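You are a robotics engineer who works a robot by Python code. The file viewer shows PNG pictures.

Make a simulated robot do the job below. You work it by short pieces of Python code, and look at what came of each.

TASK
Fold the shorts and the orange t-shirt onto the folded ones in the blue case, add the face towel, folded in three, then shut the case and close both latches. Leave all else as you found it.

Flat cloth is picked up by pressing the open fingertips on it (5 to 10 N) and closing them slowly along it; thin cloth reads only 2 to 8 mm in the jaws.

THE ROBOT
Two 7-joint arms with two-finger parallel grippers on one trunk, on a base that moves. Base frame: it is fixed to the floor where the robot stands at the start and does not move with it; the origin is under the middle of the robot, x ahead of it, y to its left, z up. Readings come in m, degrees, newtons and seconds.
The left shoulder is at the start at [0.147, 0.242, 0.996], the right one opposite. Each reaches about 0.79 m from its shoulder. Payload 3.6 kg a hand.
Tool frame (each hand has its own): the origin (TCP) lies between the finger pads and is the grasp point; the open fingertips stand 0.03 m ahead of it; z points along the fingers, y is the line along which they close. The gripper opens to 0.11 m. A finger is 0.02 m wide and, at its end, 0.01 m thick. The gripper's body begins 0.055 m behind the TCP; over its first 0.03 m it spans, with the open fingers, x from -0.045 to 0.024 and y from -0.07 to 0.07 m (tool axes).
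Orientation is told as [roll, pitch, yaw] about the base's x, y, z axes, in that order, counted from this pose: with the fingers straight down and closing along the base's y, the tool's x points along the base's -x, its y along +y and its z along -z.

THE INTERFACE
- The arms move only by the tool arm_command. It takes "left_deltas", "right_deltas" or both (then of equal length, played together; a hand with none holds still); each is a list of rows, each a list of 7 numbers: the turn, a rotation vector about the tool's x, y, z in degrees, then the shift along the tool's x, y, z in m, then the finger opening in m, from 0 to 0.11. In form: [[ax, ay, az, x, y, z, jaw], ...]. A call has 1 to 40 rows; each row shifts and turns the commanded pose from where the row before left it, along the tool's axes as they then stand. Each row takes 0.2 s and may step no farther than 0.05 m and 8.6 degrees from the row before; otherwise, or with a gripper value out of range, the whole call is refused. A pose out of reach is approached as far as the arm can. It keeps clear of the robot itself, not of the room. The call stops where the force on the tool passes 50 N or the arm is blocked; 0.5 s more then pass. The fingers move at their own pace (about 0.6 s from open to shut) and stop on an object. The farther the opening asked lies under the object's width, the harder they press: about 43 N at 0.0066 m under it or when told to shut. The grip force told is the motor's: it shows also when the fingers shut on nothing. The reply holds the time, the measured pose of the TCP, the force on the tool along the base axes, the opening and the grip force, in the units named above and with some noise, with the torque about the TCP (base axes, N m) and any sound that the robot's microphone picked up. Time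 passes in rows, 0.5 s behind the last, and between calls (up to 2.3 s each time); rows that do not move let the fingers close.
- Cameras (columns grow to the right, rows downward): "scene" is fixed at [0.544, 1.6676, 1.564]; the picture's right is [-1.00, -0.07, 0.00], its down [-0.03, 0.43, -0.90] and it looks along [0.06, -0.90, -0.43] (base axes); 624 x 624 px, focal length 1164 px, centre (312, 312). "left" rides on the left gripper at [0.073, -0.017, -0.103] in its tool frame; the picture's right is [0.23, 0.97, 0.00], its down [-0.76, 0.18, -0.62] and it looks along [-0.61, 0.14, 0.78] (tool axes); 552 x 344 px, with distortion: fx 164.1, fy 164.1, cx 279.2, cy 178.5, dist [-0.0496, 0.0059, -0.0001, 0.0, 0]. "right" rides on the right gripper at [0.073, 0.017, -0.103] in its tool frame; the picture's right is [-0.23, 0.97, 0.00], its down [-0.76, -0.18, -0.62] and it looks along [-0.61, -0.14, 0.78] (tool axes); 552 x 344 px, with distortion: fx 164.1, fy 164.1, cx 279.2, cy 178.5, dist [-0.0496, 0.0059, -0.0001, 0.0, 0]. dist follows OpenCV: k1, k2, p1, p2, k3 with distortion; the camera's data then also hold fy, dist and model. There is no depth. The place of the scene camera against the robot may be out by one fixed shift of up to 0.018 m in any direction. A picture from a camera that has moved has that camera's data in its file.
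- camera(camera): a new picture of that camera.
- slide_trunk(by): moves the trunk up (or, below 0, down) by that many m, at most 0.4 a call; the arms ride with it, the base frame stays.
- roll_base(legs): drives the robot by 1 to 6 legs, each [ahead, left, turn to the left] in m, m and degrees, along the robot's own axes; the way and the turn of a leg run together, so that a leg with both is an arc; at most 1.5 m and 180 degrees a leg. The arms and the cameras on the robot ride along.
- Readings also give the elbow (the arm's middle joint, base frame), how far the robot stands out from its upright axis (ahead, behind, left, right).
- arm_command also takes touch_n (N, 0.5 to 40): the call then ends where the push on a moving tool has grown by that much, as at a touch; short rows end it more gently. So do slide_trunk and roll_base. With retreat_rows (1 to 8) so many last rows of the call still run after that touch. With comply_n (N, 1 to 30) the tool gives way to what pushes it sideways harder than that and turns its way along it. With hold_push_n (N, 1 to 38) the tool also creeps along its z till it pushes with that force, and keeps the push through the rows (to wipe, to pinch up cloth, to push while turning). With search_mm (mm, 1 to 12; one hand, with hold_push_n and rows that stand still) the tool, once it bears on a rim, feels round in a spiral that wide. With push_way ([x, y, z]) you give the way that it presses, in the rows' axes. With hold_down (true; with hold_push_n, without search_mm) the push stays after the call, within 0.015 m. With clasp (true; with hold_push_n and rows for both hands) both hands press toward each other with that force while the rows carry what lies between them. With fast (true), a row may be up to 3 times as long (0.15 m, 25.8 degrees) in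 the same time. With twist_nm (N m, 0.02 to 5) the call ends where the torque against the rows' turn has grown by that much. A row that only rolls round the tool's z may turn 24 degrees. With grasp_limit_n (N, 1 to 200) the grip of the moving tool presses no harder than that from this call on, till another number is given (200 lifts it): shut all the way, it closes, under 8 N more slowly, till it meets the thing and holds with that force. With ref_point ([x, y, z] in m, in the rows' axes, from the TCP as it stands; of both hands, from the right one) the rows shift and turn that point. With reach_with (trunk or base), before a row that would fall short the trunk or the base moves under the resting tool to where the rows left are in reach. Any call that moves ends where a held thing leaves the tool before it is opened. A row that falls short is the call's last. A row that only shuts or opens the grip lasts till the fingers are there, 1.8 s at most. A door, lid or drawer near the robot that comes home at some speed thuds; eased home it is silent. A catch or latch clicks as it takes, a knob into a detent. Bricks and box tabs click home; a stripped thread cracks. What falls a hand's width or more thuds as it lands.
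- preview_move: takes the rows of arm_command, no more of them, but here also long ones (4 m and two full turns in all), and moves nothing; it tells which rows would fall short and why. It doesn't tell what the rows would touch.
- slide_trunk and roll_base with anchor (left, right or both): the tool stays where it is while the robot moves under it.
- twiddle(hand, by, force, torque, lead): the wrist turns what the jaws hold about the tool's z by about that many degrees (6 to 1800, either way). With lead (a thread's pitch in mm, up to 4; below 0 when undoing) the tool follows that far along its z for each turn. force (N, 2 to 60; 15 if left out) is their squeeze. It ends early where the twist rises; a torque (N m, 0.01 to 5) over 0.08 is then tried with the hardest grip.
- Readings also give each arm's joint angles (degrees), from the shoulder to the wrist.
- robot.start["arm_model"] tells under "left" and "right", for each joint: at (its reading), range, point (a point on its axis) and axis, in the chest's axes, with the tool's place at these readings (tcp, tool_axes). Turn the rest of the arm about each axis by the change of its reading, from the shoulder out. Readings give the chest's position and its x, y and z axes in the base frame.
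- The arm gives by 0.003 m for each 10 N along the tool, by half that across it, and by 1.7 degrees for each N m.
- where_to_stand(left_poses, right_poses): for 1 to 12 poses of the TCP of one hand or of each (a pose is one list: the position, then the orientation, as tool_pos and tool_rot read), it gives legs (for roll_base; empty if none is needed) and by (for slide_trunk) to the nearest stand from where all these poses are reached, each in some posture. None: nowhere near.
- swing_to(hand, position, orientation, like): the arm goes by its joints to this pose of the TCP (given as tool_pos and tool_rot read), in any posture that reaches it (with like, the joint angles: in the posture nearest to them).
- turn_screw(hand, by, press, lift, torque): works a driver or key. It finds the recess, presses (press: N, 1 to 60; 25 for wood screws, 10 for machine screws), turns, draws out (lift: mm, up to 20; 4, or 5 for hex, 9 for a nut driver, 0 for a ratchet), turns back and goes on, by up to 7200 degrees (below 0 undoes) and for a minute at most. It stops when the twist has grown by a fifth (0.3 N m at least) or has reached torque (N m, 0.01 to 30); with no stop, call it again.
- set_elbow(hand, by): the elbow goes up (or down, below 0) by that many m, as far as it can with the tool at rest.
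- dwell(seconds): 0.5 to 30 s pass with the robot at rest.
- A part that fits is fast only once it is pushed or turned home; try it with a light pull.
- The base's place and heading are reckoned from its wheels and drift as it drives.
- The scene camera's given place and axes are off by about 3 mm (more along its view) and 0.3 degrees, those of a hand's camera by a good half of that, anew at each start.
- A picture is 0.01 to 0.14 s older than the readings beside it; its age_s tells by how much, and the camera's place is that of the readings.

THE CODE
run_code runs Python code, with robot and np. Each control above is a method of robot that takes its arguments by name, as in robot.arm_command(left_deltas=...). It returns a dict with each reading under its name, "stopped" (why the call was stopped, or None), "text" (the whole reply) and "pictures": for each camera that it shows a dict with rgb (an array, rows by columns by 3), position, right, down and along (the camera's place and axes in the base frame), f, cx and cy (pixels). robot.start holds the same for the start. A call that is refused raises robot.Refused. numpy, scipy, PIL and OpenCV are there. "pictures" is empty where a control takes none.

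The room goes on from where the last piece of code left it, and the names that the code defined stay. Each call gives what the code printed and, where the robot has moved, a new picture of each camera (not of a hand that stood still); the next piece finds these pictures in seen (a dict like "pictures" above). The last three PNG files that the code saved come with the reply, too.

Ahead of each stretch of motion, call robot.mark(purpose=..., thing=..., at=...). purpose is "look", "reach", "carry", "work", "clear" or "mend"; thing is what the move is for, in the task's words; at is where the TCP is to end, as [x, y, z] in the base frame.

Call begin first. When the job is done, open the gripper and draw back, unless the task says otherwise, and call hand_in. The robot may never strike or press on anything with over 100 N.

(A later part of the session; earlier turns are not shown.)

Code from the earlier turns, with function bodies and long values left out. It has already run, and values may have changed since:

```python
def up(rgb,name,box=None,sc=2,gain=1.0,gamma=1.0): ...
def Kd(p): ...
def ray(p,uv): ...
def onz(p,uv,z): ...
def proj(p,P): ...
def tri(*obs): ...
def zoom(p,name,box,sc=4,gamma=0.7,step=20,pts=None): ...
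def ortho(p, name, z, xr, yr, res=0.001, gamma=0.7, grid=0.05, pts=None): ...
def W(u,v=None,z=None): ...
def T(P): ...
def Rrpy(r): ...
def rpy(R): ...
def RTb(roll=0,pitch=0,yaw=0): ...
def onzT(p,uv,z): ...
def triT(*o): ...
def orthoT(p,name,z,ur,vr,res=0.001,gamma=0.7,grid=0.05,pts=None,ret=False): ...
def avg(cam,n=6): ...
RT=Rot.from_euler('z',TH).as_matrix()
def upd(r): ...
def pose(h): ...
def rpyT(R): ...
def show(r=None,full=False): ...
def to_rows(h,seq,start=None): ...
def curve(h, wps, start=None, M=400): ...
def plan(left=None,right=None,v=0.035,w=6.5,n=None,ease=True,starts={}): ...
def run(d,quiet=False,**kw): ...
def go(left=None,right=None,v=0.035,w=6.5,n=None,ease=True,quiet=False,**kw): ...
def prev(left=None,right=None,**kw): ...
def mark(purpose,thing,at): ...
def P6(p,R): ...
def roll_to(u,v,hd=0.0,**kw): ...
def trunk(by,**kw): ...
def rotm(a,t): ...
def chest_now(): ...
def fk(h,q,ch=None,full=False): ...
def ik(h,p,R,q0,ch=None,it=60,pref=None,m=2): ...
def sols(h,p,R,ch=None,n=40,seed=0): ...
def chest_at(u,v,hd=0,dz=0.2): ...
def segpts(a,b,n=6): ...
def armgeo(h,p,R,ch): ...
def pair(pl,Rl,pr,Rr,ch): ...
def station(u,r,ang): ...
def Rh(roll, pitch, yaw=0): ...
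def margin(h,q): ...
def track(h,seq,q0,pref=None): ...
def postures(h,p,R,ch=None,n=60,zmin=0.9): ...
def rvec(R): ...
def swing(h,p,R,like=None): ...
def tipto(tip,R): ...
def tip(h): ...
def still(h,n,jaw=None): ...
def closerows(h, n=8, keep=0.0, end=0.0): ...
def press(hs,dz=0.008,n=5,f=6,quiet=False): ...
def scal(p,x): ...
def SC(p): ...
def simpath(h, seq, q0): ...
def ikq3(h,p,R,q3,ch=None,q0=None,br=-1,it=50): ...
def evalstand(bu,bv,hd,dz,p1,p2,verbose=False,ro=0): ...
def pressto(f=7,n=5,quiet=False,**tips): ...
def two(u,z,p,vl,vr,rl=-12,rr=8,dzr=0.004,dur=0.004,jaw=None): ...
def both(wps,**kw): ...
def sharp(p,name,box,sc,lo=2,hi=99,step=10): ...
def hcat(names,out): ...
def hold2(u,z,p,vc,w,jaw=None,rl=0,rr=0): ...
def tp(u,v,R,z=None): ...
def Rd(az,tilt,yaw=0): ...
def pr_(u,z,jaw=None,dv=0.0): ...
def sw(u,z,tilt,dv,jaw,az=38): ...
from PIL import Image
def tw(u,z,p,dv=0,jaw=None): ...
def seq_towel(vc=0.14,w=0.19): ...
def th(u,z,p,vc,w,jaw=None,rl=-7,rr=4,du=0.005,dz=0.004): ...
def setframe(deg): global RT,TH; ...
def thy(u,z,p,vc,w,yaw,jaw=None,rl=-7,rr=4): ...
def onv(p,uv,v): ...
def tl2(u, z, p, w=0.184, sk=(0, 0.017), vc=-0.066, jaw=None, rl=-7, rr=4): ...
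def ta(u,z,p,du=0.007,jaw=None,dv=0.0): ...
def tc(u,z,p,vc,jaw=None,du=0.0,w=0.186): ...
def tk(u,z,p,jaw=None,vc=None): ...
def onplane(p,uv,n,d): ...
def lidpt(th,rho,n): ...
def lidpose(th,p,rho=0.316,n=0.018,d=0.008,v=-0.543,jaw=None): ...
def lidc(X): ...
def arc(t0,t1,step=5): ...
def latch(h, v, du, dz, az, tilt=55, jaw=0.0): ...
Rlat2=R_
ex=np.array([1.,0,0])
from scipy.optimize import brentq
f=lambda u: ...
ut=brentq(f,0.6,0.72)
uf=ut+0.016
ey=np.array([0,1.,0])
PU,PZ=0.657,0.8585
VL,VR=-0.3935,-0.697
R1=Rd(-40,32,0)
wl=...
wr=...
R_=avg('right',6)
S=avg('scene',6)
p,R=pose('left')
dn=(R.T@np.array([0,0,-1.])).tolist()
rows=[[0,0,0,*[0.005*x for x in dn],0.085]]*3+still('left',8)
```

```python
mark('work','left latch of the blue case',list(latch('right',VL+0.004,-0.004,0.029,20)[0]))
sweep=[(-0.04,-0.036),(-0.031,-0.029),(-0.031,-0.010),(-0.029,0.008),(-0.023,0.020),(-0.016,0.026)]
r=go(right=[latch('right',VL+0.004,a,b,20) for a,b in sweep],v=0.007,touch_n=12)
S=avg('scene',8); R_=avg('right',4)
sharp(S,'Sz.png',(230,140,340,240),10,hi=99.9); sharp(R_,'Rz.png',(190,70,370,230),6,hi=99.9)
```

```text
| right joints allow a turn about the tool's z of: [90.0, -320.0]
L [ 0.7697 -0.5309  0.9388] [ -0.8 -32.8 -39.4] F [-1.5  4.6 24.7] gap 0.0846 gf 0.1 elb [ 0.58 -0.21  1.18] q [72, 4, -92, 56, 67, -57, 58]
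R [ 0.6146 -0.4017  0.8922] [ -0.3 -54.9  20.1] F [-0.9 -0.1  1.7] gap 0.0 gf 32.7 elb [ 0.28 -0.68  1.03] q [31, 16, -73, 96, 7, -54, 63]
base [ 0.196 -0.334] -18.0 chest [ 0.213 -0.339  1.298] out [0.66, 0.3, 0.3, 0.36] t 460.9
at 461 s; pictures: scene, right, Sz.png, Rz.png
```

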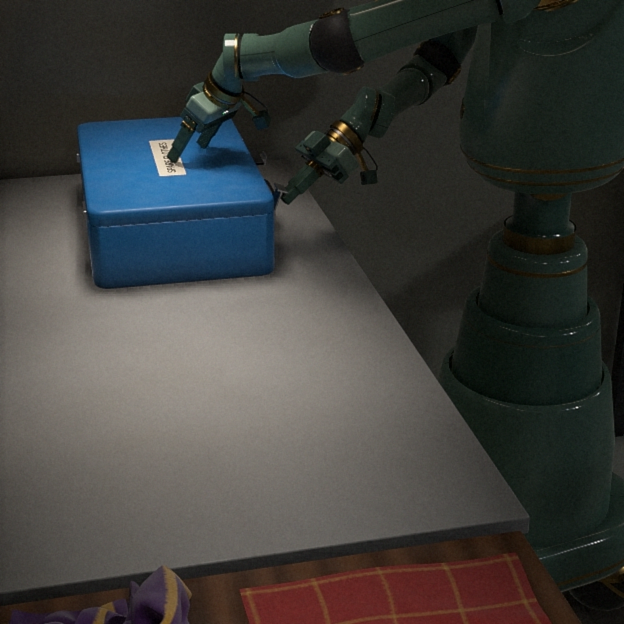

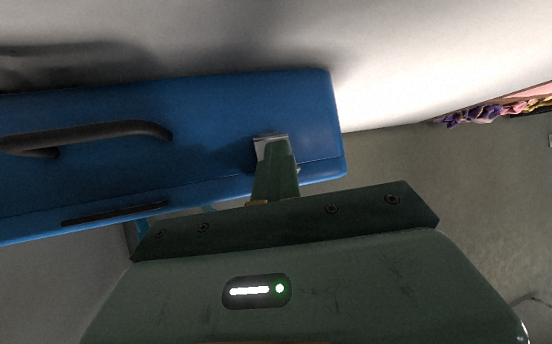

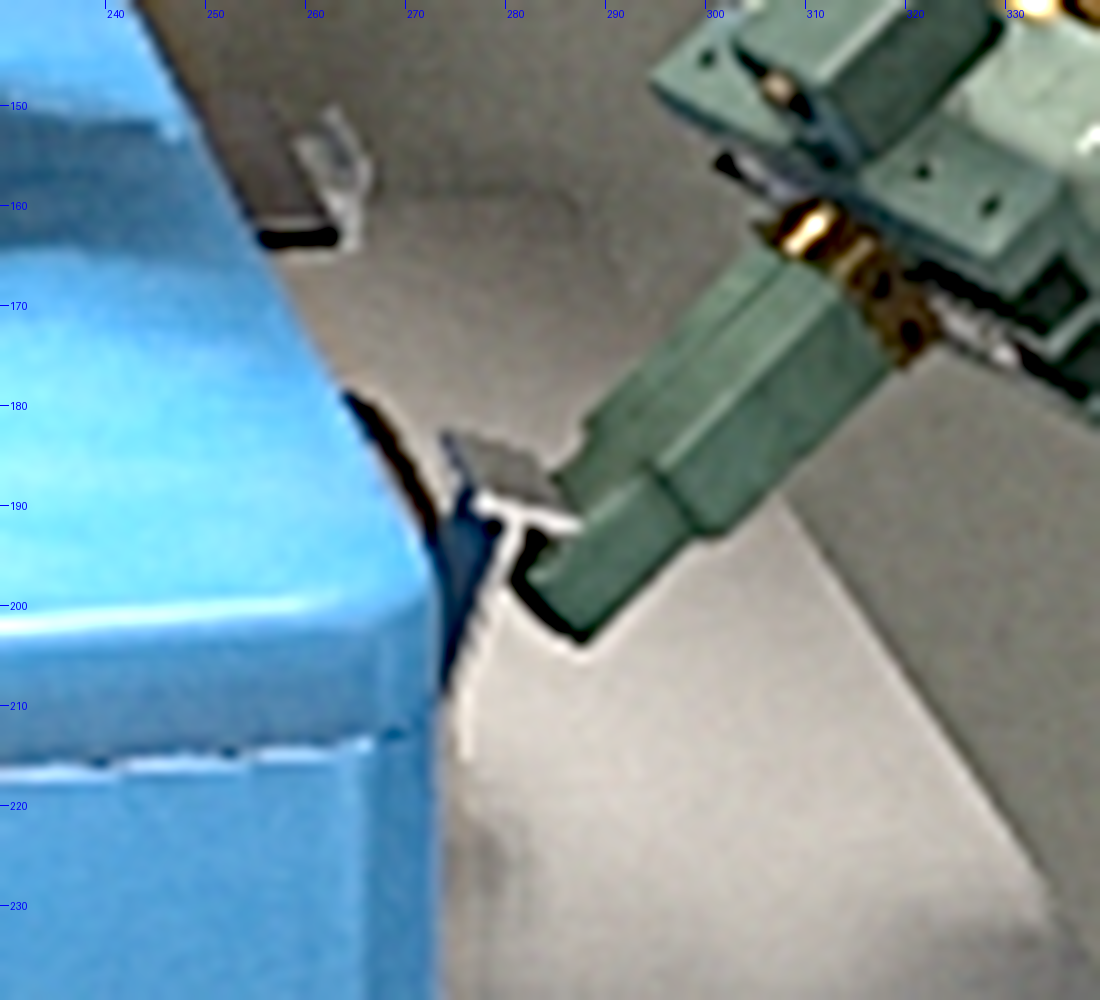

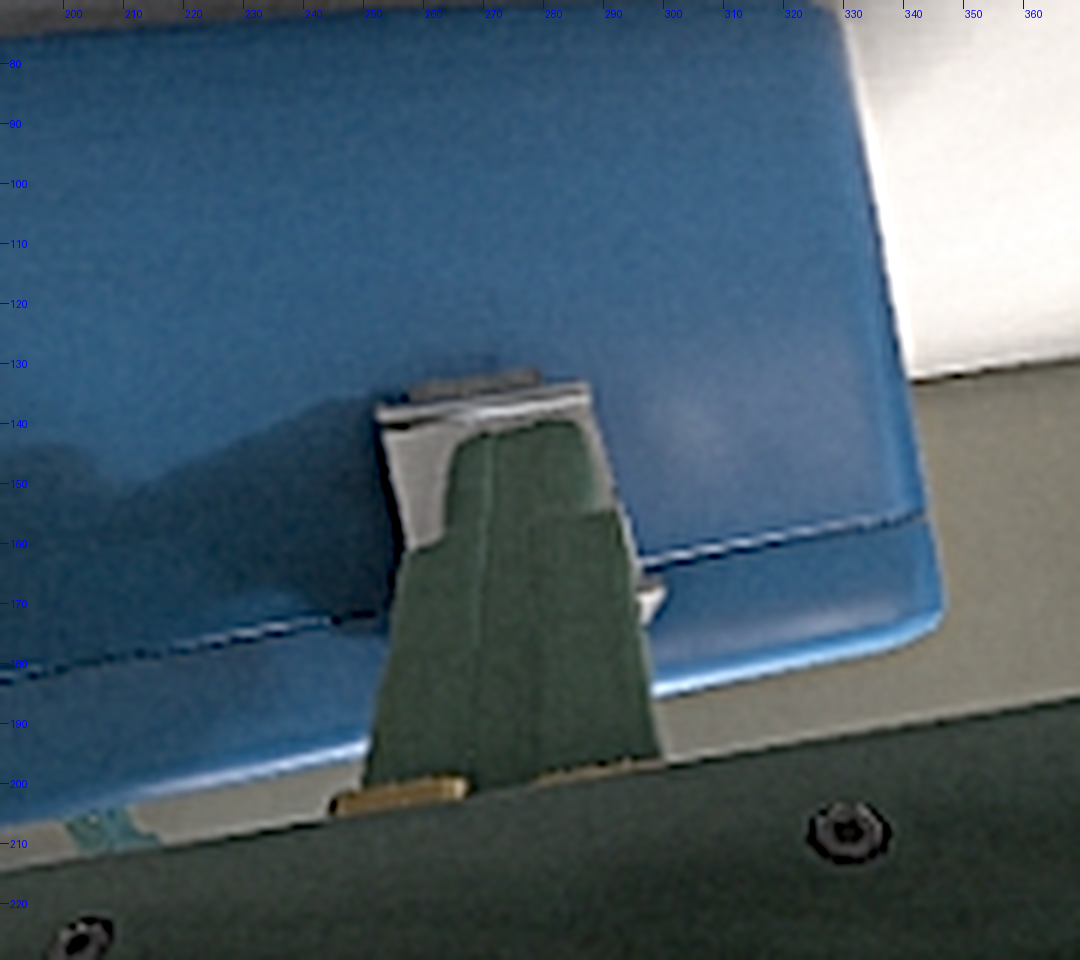

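```python
r=go(right=[latch('right',VL+0.004,a,b,20) for a,b in [(-0.009,0.028),(0.005,0.029)]],v=0.002,ease=False,touch_n=15)
print(r['text'])
def corner():
    p,R=pose('right'); Rt=RT.T@R; return (p+0.03*Rt[:,2]-0.01*Rt[:,0]-[PU,0,PZ]).round(4)
print(corner())
S=avg('scene',8); R_=avg('right',4)
sharp(S,'Sz.png',(230,140,340,240),10,hi=99.9)
```

```text
| right joints allow a turn about the tool's z of: [90.0, -320.0]
L [ 0.7719 -0.5314  0.9385] [ -0.8 -33.4 -39.5] F [ 6.3  1.4 24.7] gap 0.0844 gf 0.1 elb [ 0.58 -0.21  1.18] q [72, 4, -92, 56, 66, -56, 58]
R [ 0.6278 -0.3989  0.8955] [  1.  -54.8  19.8] F [-14.5  -0.4   0.8] gap 0.0 gf 33.5 elb [ 0.3  -0.67  1.03] q [33, 14, -73, 94, 10, -53, 61]
base [ 0.196 -0.334] -18.0 chest [ 0.213 -0.339  1.298] out [0.66, 0.3, 0.3, 0.35] t 463.6
clock: 463.6
left_tool_pos: [0.8905, -0.2918, 0.9385]
left_tool_rot: [-0.8, -33.4, -23.1]
left_ft_force: [5.7, 3.1, 24.7]
left_still pressing with: 25
left_moment: [-0.48, -0.21, -0.11]
left_finger_gap: 0.0844
left_finger_force: 0.1
left_joint angles: [71.8, 4.2, -92.1, 55.7, 66.1, -55.7, 58.0]
left_elbow: [0.6179, -0.037, 1.1788]
right_tool_pos: [0.7149, -0.2054, 0.8955]
right_tool_rot: [1.0, -54.8, 36.2]
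right_ft_force: [-13.8, -4.5, 0.8]
right_moment: [-0.12, 0.3, 0.1]
right_finger_gap: 0.0
right_finger_force: 33.5
right_joint angles: [33.0, 14.4, -72.8, 93.7, 9.5, -52.7, 61.4]
right_elbow: [0.4738, -0.562, 1.0321]
right joints allow a turn about the tool's z of: [90.0, -320.0]
trunk travel left (down, up): [-0.412, 0.351]
robot x, y, heading: [0.2827, -0.2646, -1.6]
stands out: [0.66, 0.3, 0.3, 0.35]
chest position: [0.2997, -0.2653, 1.2984]
chest axes: [[0.9977, -0.0238, -0.0638], [0.0238, 0.9997, 0.0], [0.0638, -0.0015, 0.998]]
[-0.0009 -0.3881  0.0279]
at 464 s; pictures: scene, right, Sz.png
```

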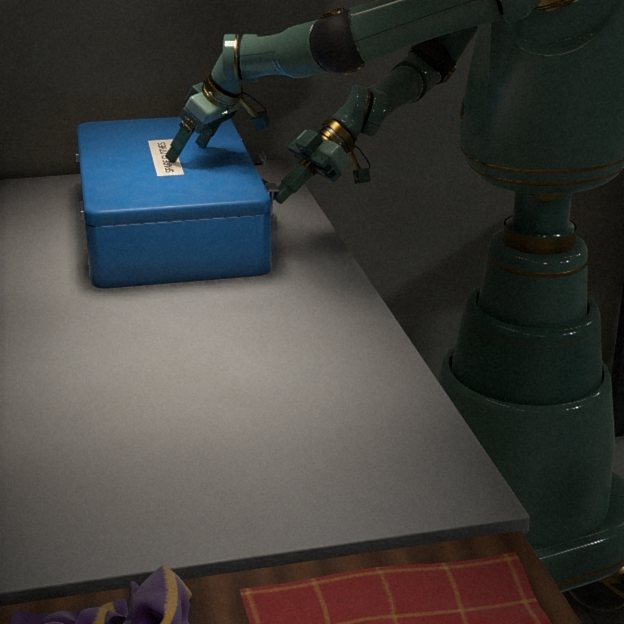

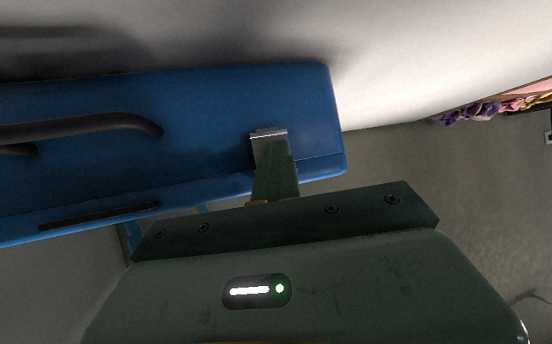

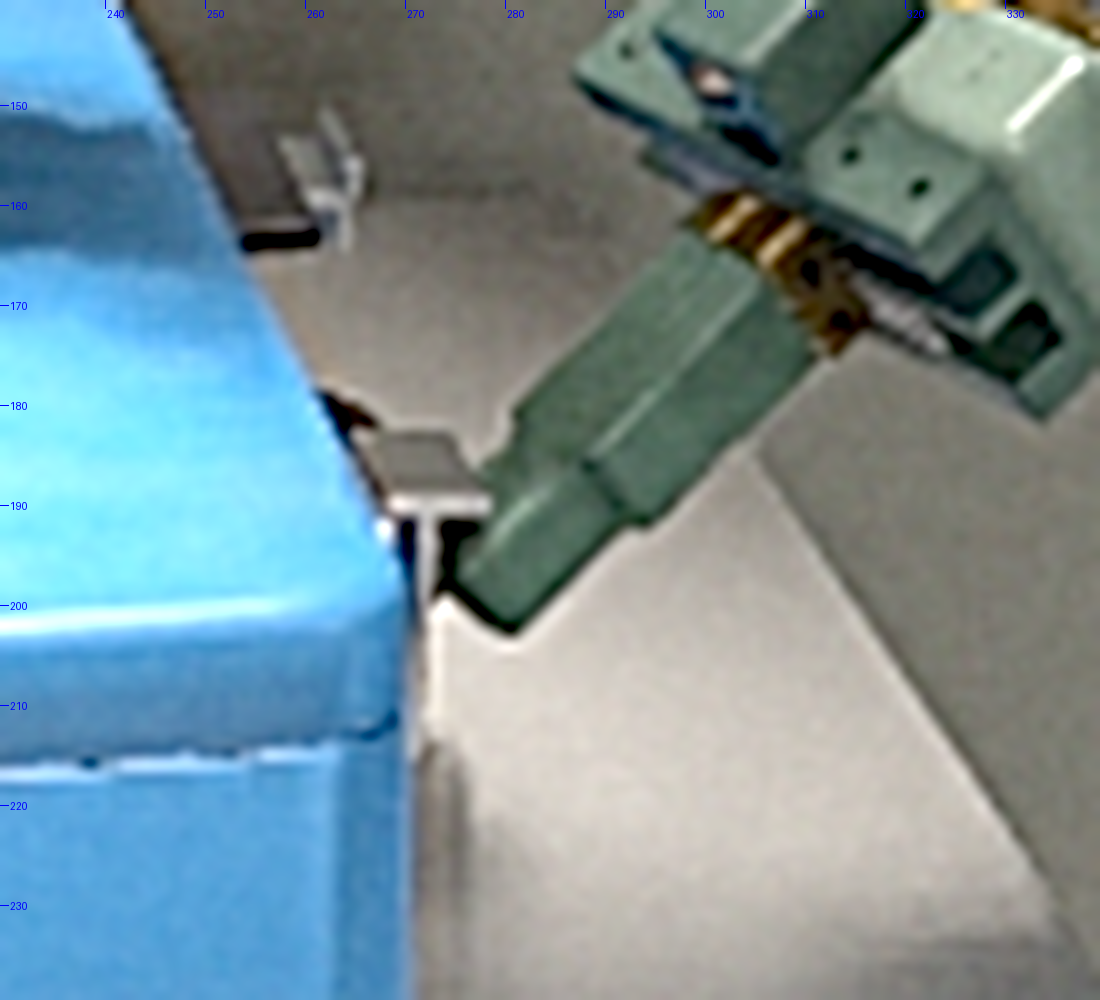

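```python
print([k for k in r.keys()])
S=avg('scene',24); sharp(S,'Sz.png',(255,175,295,225),22,hi=99.9,step=5)
R_=avg('right',8); sharp(R_,'Rz.png',(230,110,320,200),11,hi=99.9,step=5)
```

```text
['stopped', 'text', 'clock', 'left_tool_pos', 'left_tool_rot', 'left_ft_force', 'left_still pressing with', 'left_moment', 'left_finger_gap', 'left_finger_force', 'left_joint angles', 'left_elbow', 'right_tool_pos', 'right_tool_rot', 'right_ft_force', 'right_moment', 'right_finger_gap', 'right_finger_force', 'right_joint angles', 'right_elbow', "right joints allow a turn about the tool's z of", 'trunk travel left (down, up)', 'robot x, y, heading', 'stands out', 'chest position', 'chest axes', 'pictures']
at 464 s; pictures: Sz.png, Rz.png
```

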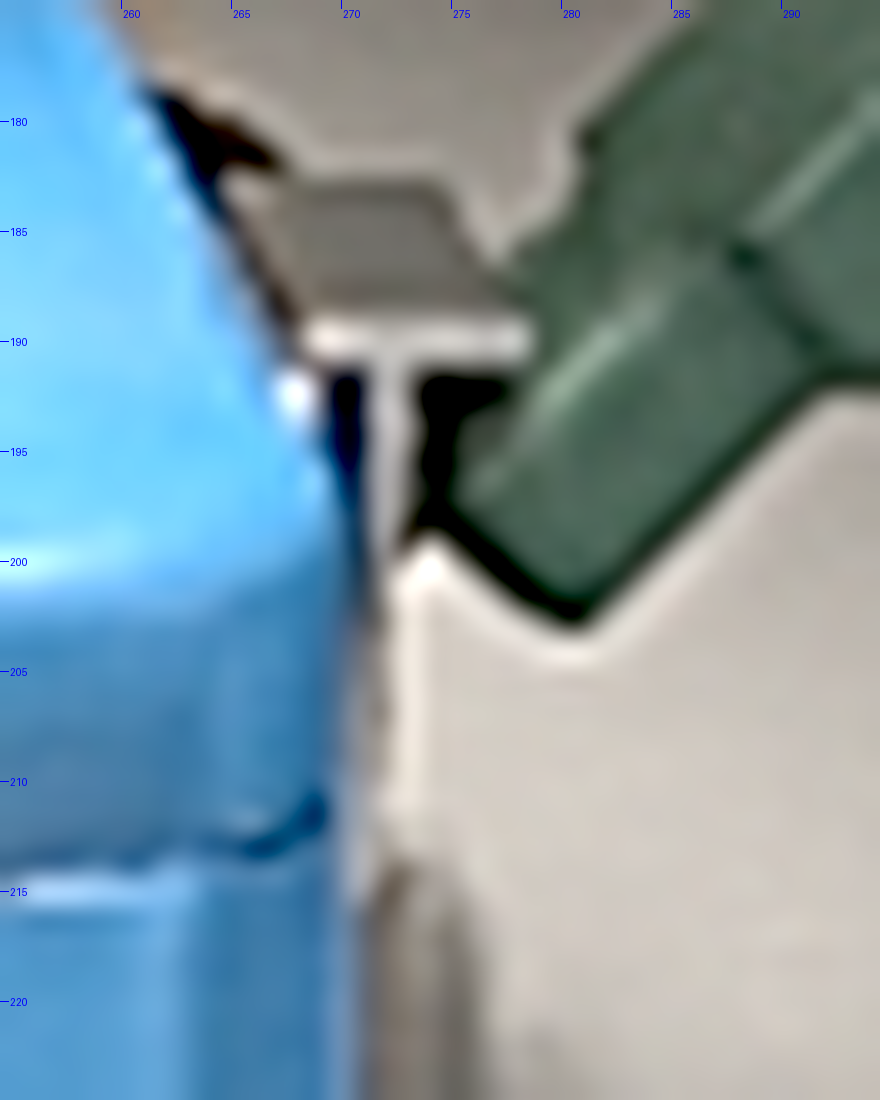

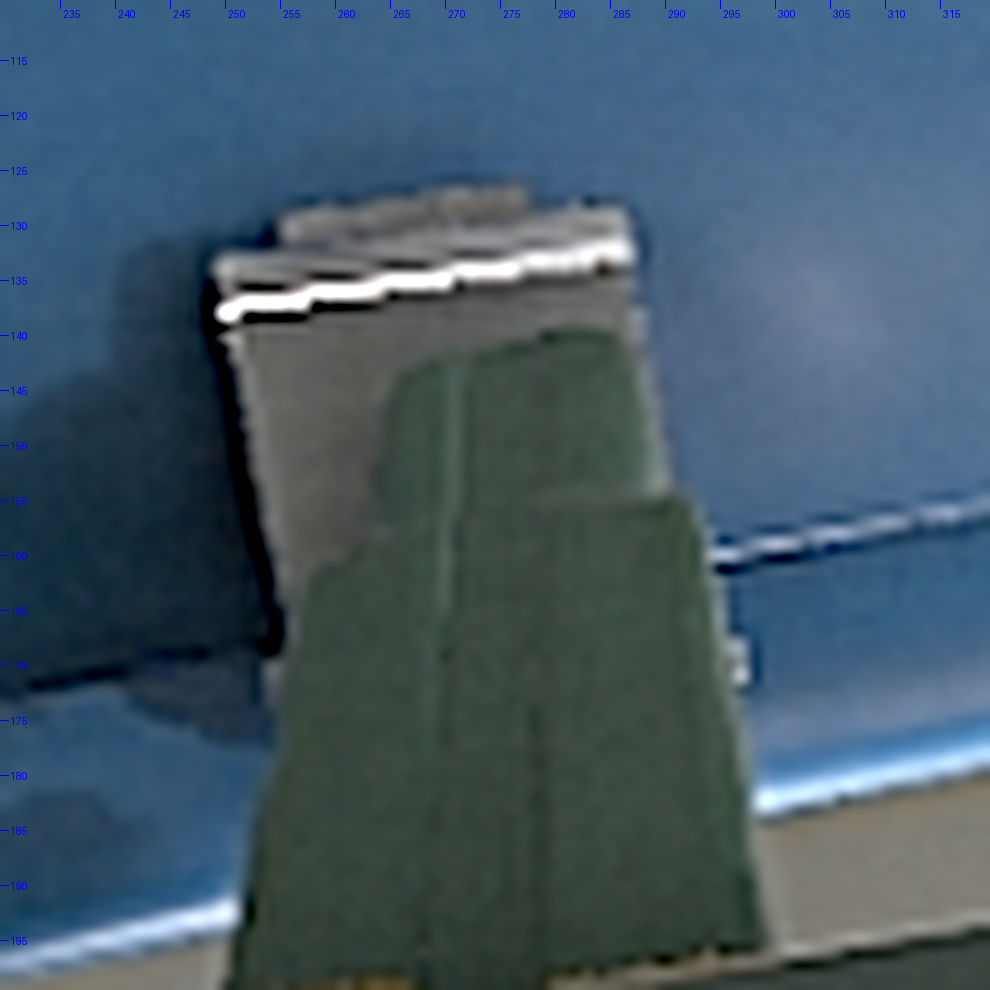

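```python
p,R=pose('left'); dn=(R.T@np.array([0,0,-1.])).tolist()
r=run({'left_deltas':still('left',4)},hold_push_n=35,push_way=dn,hold_down=True)
def pushrows(d,n):
    p,R=pose('right'); s=R.T@W(np.array(d,float))/n
    return {'right_deltas':[[0,0,0,*map(float,s),0.0]]*n}
r=run(pushrows([0.012,0,0.003],7),touch_n=12)
print(corner())
S=avg('scene',16); sharp(S,'Sz.png',(250,170,300,225),18,hi=99.9,step=5)
```

```text
| left joints allow a turn about the tool's z of: [230.0, -150.0]
L [ 0.7718 -0.5312  0.9384] [ -0.8 -33.7 -39.5] F [ 4.3  2.7 34.4] gap 0.0844 gf 0.0 elb [ 0.58 -0.21  1.18] q [72, 4, -92, 56, 66, -55, 58]
R [ 0.6278 -0.3986  0.896 ] [  0.8 -54.9  19.9] F [-12.6  -0.2   0.7] gap 0.0 gf 33.3 elb [ 0.3  -0.67  1.03] q [33, 14, -73, 94, 9, -53, 61]
base [ 0.196 -0.334] -18.0 chest [ 0.212 -0.339  1.299] out [0.66, 0.3, 0.3, 0.35] t 464.5
  | right joints allow a turn about the tool's z of: [90.0, -320.0]
L [ 0.7757 -0.5316  0.9381] [ -0.8 -34.4 -39.1] F [15.1  0.3 35.1] gap 0.0839 gf 0.1 elb [ 0.58 -0.21  1.18] q [72, 4, -92, 55, 65, -54, 58]
R [ 0.6371 -0.3986  0.8989] [  1.  -54.6  19.9] F [-22.6   0.2   0.1] gap 0.0 gf 32.8 elb [ 0.3  -0.67  1.04] q [34, 14, -73, 92, 12, -52, 60]
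base [ 0.196 -0.334] -18.0 chest [ 0.212 -0.339  1.299] out [0.66, 0.3, 0.3, 0.35] t 466.3
[ 0.0083 -0.3878  0.0312]
at 466 s; pictures: scene, right, left, Sz.png
```

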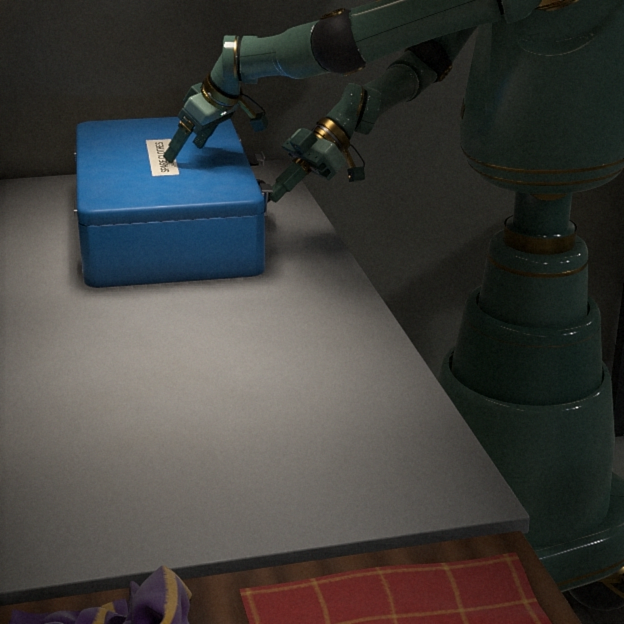

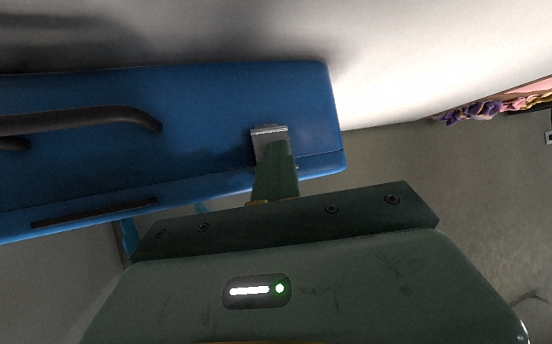

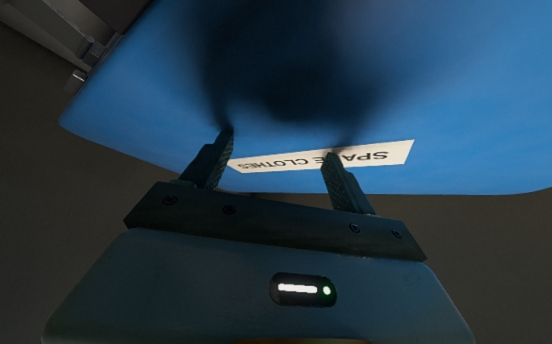

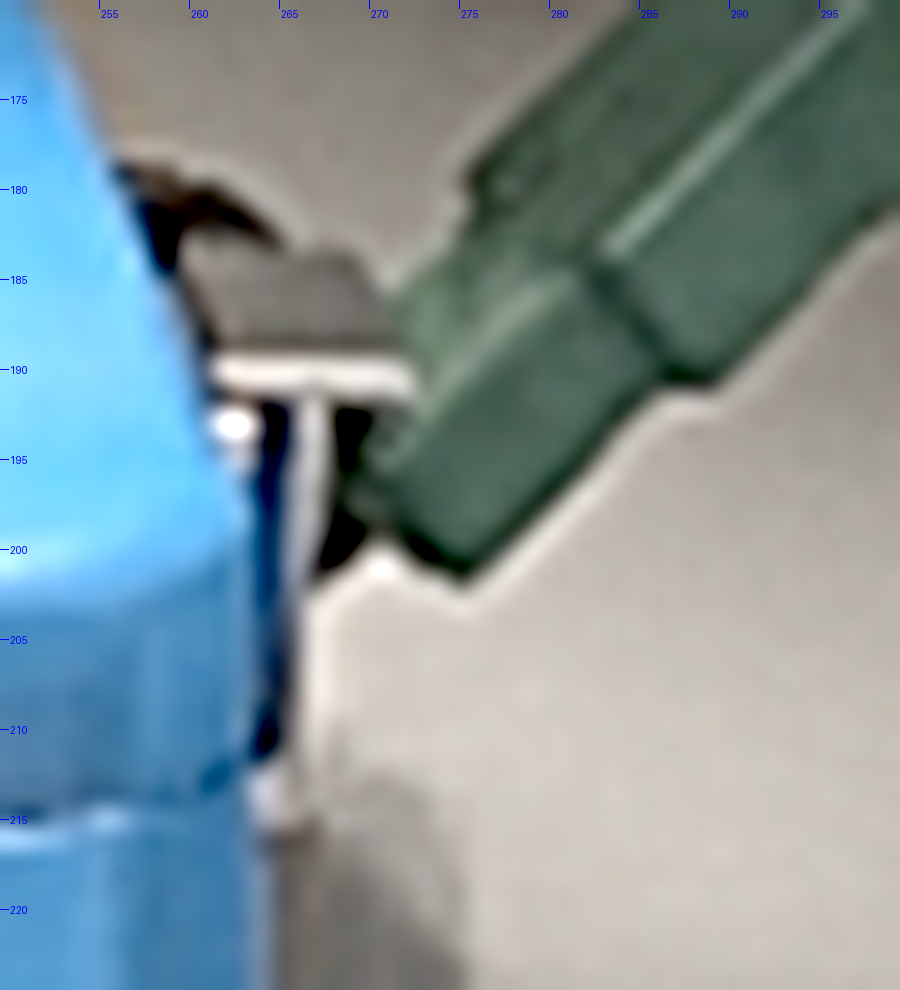

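```python
mark('mend','left latch of the blue case',[0.612,-0.399,0.895])
r=run(pushrows([-0.026,0,-0.004],6))
print(r['text'].count('sound'),corner())
S=avg('scene',24); sharp(S,'Sz.png',(250,170,300,225),18,hi=99.9,step=5)
P=SC(S); X=W(onv(P,(268,212),-0.375)); print(proj(P,np.array([X,X+[0,0,0.04],X+W([0.02,0,0])])))
R_=avg('right',8); sharp(R_,'Rz.png',(210,100,330,210),8,hi=99.9,step=5)
```

```text
| right joints allow a turn about the tool's z of: [90.0, -320.0]
L [ 0.7758 -0.5318  0.9381] [ -0.8 -34.1 -39. ] F [10.   1.  35.3] gap 0.0839 gf 0.0 elb [ 0.58 -0.21  1.18] q [72, 4, -92, 55, 65, -55, 58]
R [ 0.6199 -0.3998  0.8952] [  0.3 -55.2  20.1] F [-0.6 -0.   1.8] gap 0.0 gf 33.4 elb [ 0.29 -0.68  1.03] q [32, 15, -73, 95, 8, -53, 63]
base [ 0.196 -0.334] -18.0 chest [ 0.214 -0.339  1.299] out [0.66, 0.3, 0.3, 0.36] t 468.0
0 [-0.0086 -0.3892  0.0278]
[[268.2183421  212.25334063]
 [267.81342022 189.80839742]
 [256.53478988 213.18973098]]
at 468 s; pictures: scene, right, Sz.png, Rz.png
```

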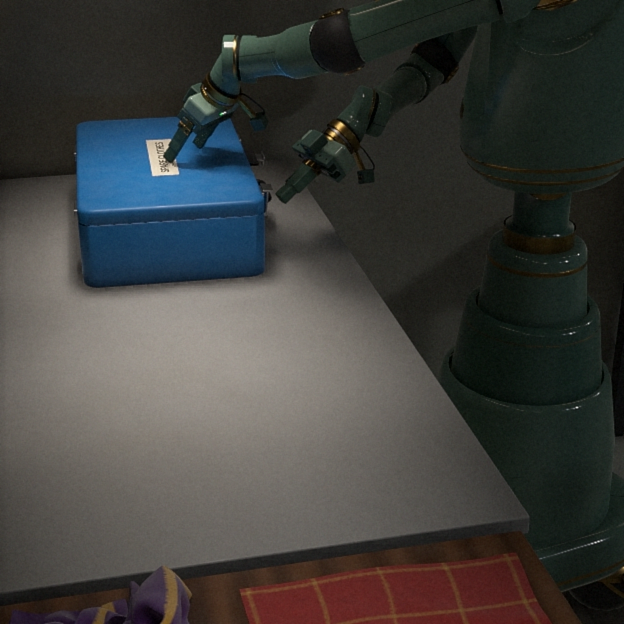

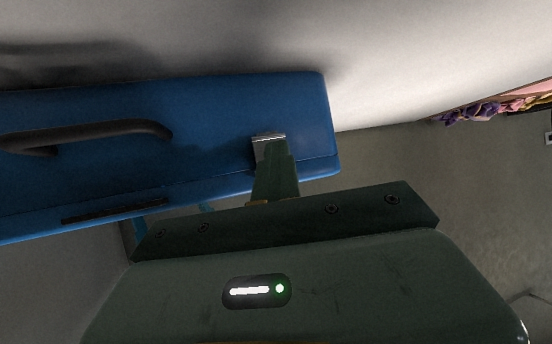

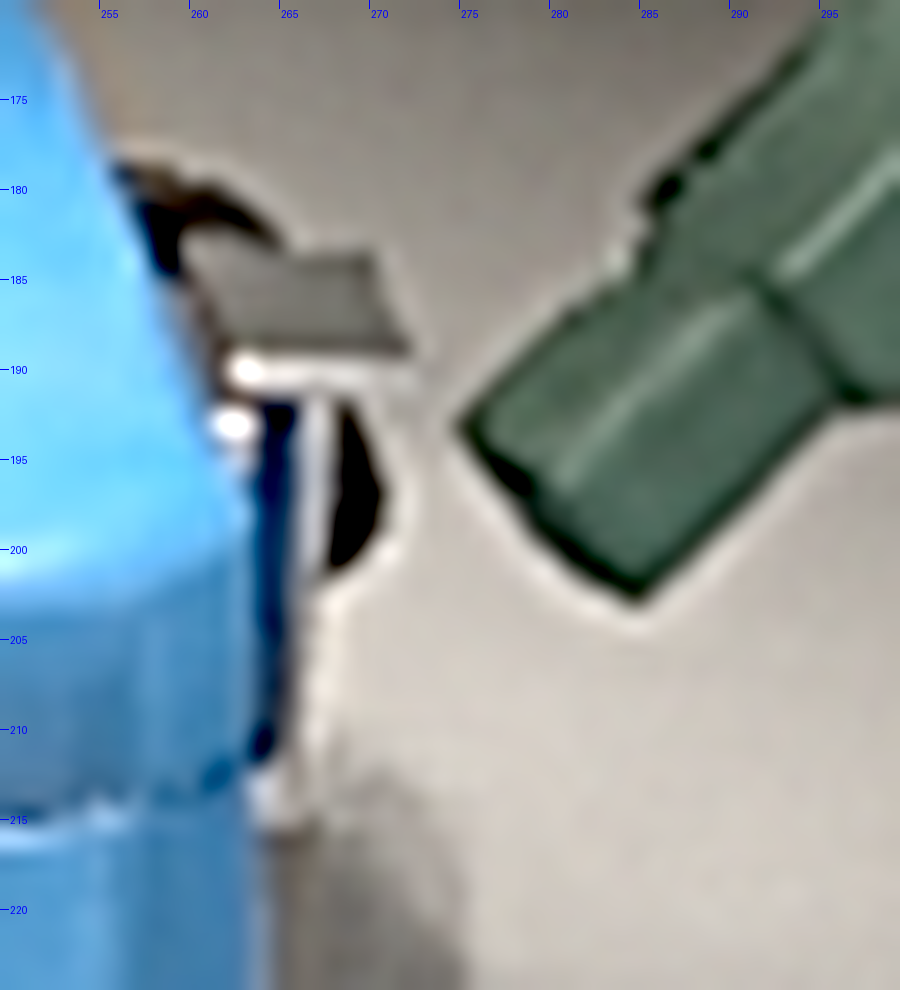

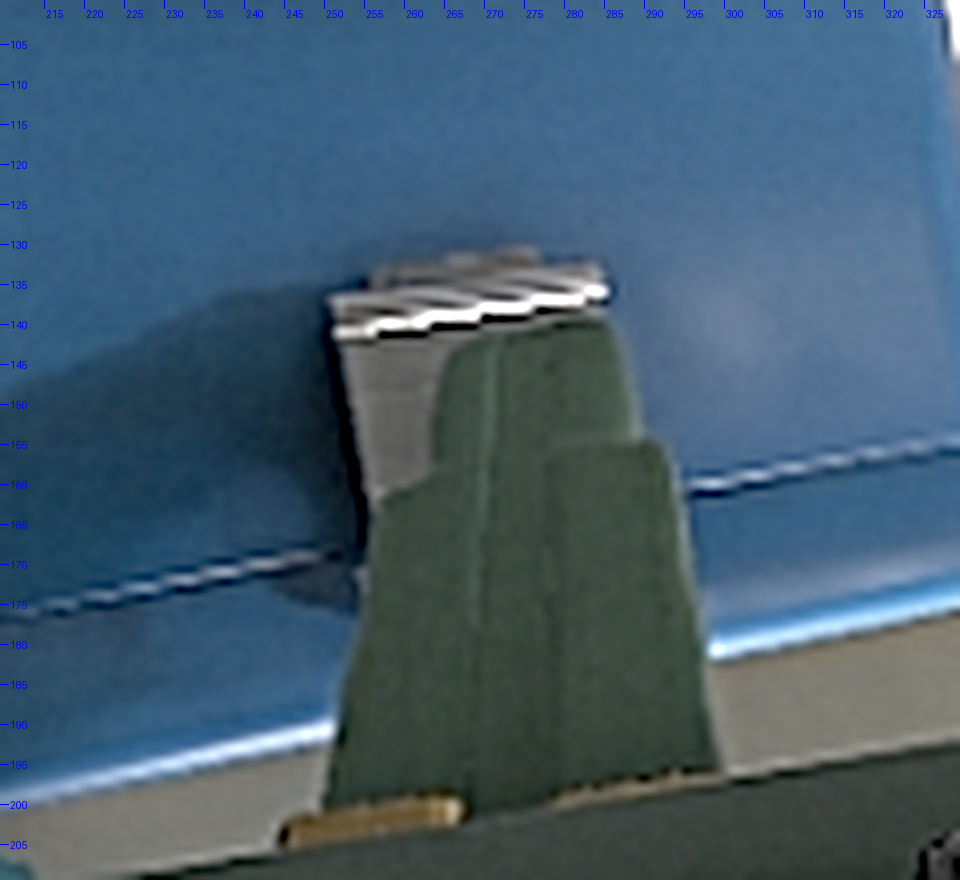

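```python
def endpose(u,v,z,az,tilt): 
    R=Rd(az,tilt); return (tipto([u,v,z],R),R,0.0)
R1b=Rd(-35,32,0)
wl=[(tipto([0.785,-0.535,0.93],R1),R1,0.085),(tipto([0.79,-0.43,0.935],R1b),R1b,0.085),(tipto([0.79,-0.395,0.921],R1b),R1b,0.085)]
wr=[endpose(0.638,-0.390,0.882,18,59),endpose(0.636,-0.392,0.894,13,72),endpose(0.640,-0.392,0.897,12,76)]
mark('mend','left latch of the blue case',list(wr[-1][0]))
r=both(list(zip(wl,wr)),v=0.025)
if r:
    p,R=pose('left'); dn=(R.T@np.array([0,0,-1.])).tolist()
    r=run({'left_deltas':[[0,0,0,*[0.005*x for x in dn],0.085]]*2+still('left',8)},hold_push_n=36,push_way=dn,hold_down=True)
    print(tip('left'),tip('right'))
    S=avg('scene',16); sharp(S,'Sz.png',(245,165,305,225),16,hi=99.9,step=5)
    R_=avg('right',8); sharp(R_,'Rz.png',(210,70,330,200),8,hi=99.9,step=5)
```

```text
9 rows: every row is in reach
  | left joints allow a turn about the tool's z of: [260.0, -150.0]
  | right joints allow a turn about the tool's z of: [80.0, -340.0]
L [ 0.7728 -0.3885  0.9395] [ -0.6 -30.7 -35.1] F [ 1.  -5.4 10.7] gap 0.0853 gf 2.3 elb [ 0.6  -0.07  1.19] q [71, 30, -92, 84, 64, -61, 67]
R [ 0.6121 -0.3985  0.9052] [ -0.1 -76.   11.9] F [-1.3 -0.5  2. ] gap 0.0 gf 33.8 elb [ 0.23 -0.63  1.  ] q [16, 11, -65, 91, -44, -40, 86]
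base [ 0.196 -0.334] -18.0 chest [ 0.215 -0.341  1.299] out [0.61, 0.3, 0.44, 0.34] t 471.1
  | left joints allow a turn about the tool's z of: [260.0, -150.0]
L [ 0.7724 -0.3881  0.9391] [ -0.7 -31.7 -35. ] F [-0.5 -1.4 35.8] gap 0.0853 gf 1.3 elb [ 0.6  -0.07  1.19] q [70, 30, -92, 84, 63, -60, 67]
R [ 0.6099 -0.3977  0.9058] [ -0.3 -76.1  12. ] F [-1.  -0.2  1.8] gap 0.0 gf 33.3 elb [ 0.22 -0.63  1.  ] q [16, 11, -65, 91, -44, -40, 86]
base [ 0.196 -0.334] -18.0 chest [ 0.212 -0.34   1.299] out [0.61, 0.3, 0.44, 0.34] t 473.3
[ 0.78506153 -0.39739912  0.91357757] [ 0.63844889 -0.39178838  0.89859326]
at 473 s; pictures: scene, right, left, Sz.png, Rz.png
```

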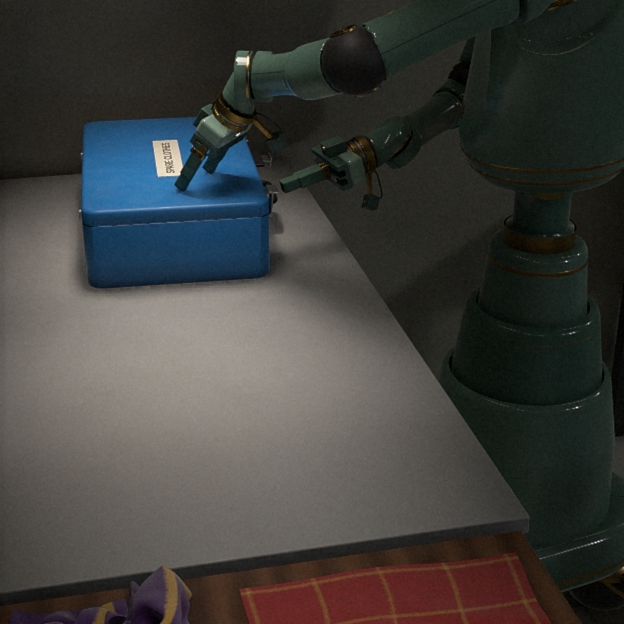

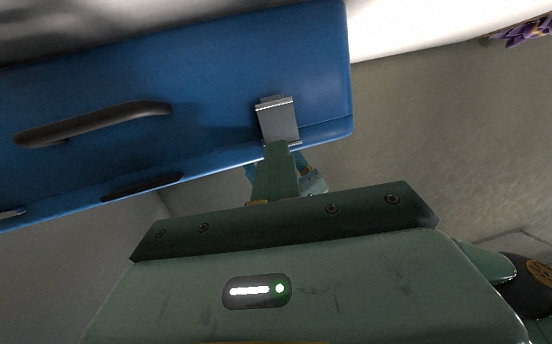

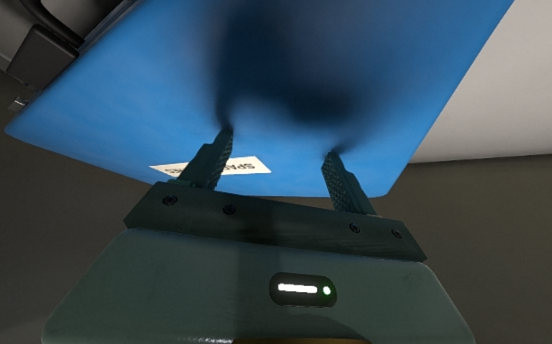

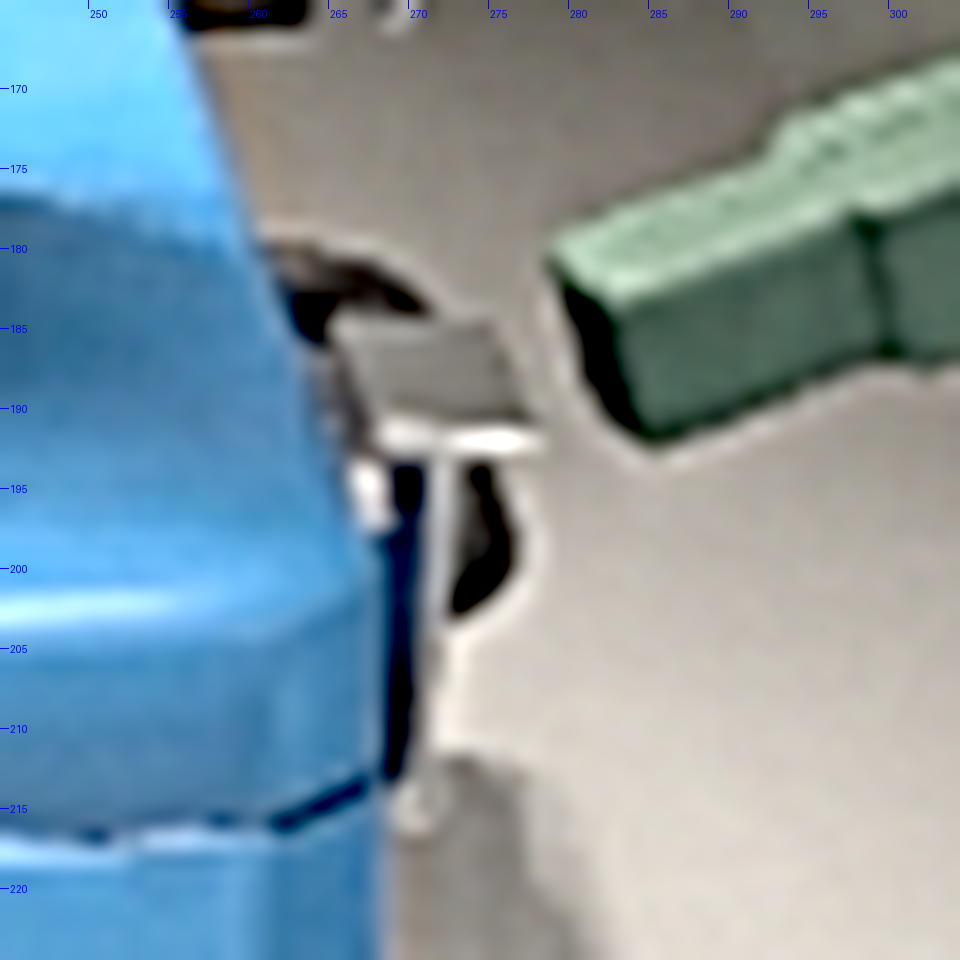

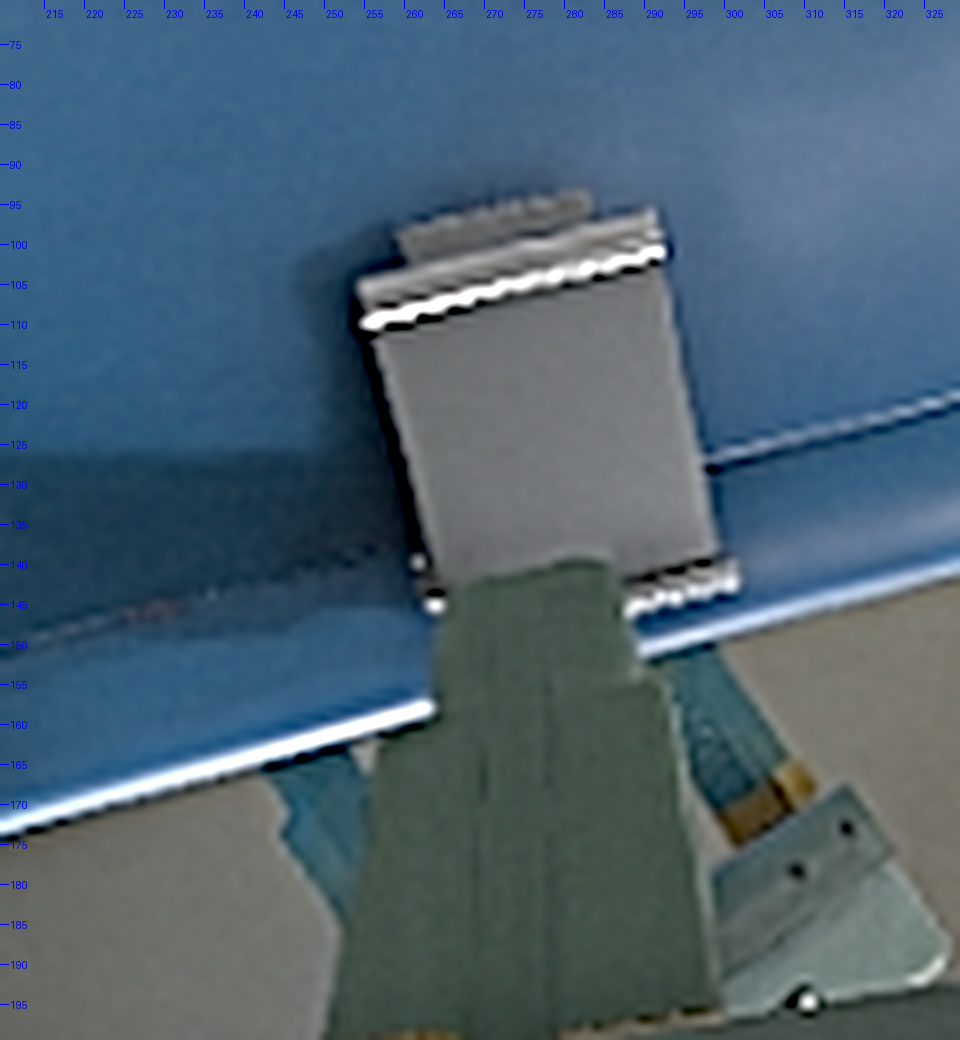

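```python
show()
```

```text
L [ 0.7724 -0.3881  0.9391] [ -0.7 -31.7 -35. ] F [-0.5 -1.4 35.8] gap 0.0853 gf 1.3 elb [ 0.6  -0.07  1.19] q [70, 30, -92, 84, 63, -60, 67]
R [ 0.6099 -0.3977  0.9058] [ -0.3 -76.1  12. ] F [-1.  -0.2  1.8] gap 0.0 gf 33.3 elb [ 0.22 -0.63  1.  ] q [16, 11, -65, 91, -44, -40, 86]
base [ 0.196 -0.334] -18.0 chest [ 0.212 -0.34   1.299] out [0.61, 0.3, 0.44, 0.34] t 473.3
at 473 s; pictures: none, as the robot has not moved
```

```python
S=avg('scene',8); Rr=avg('right',6)
Image.fromarray(np.clip(S['rgb'],0,255).astype(np.uint8)).resize((1248,1248),Image.LANCZOS).save('S.png')
sharp(S,'Sz.png',(235,155,315,235),12)
Image.fromarray(np.clip(Rr['rgb'],0,255).astype(np.uint8)).resize((1656,1032),Image.LANCZOS).save('Rr.png')
```

```text
at 473 s; pictures: S.png, Sz.png, Rr.png
```

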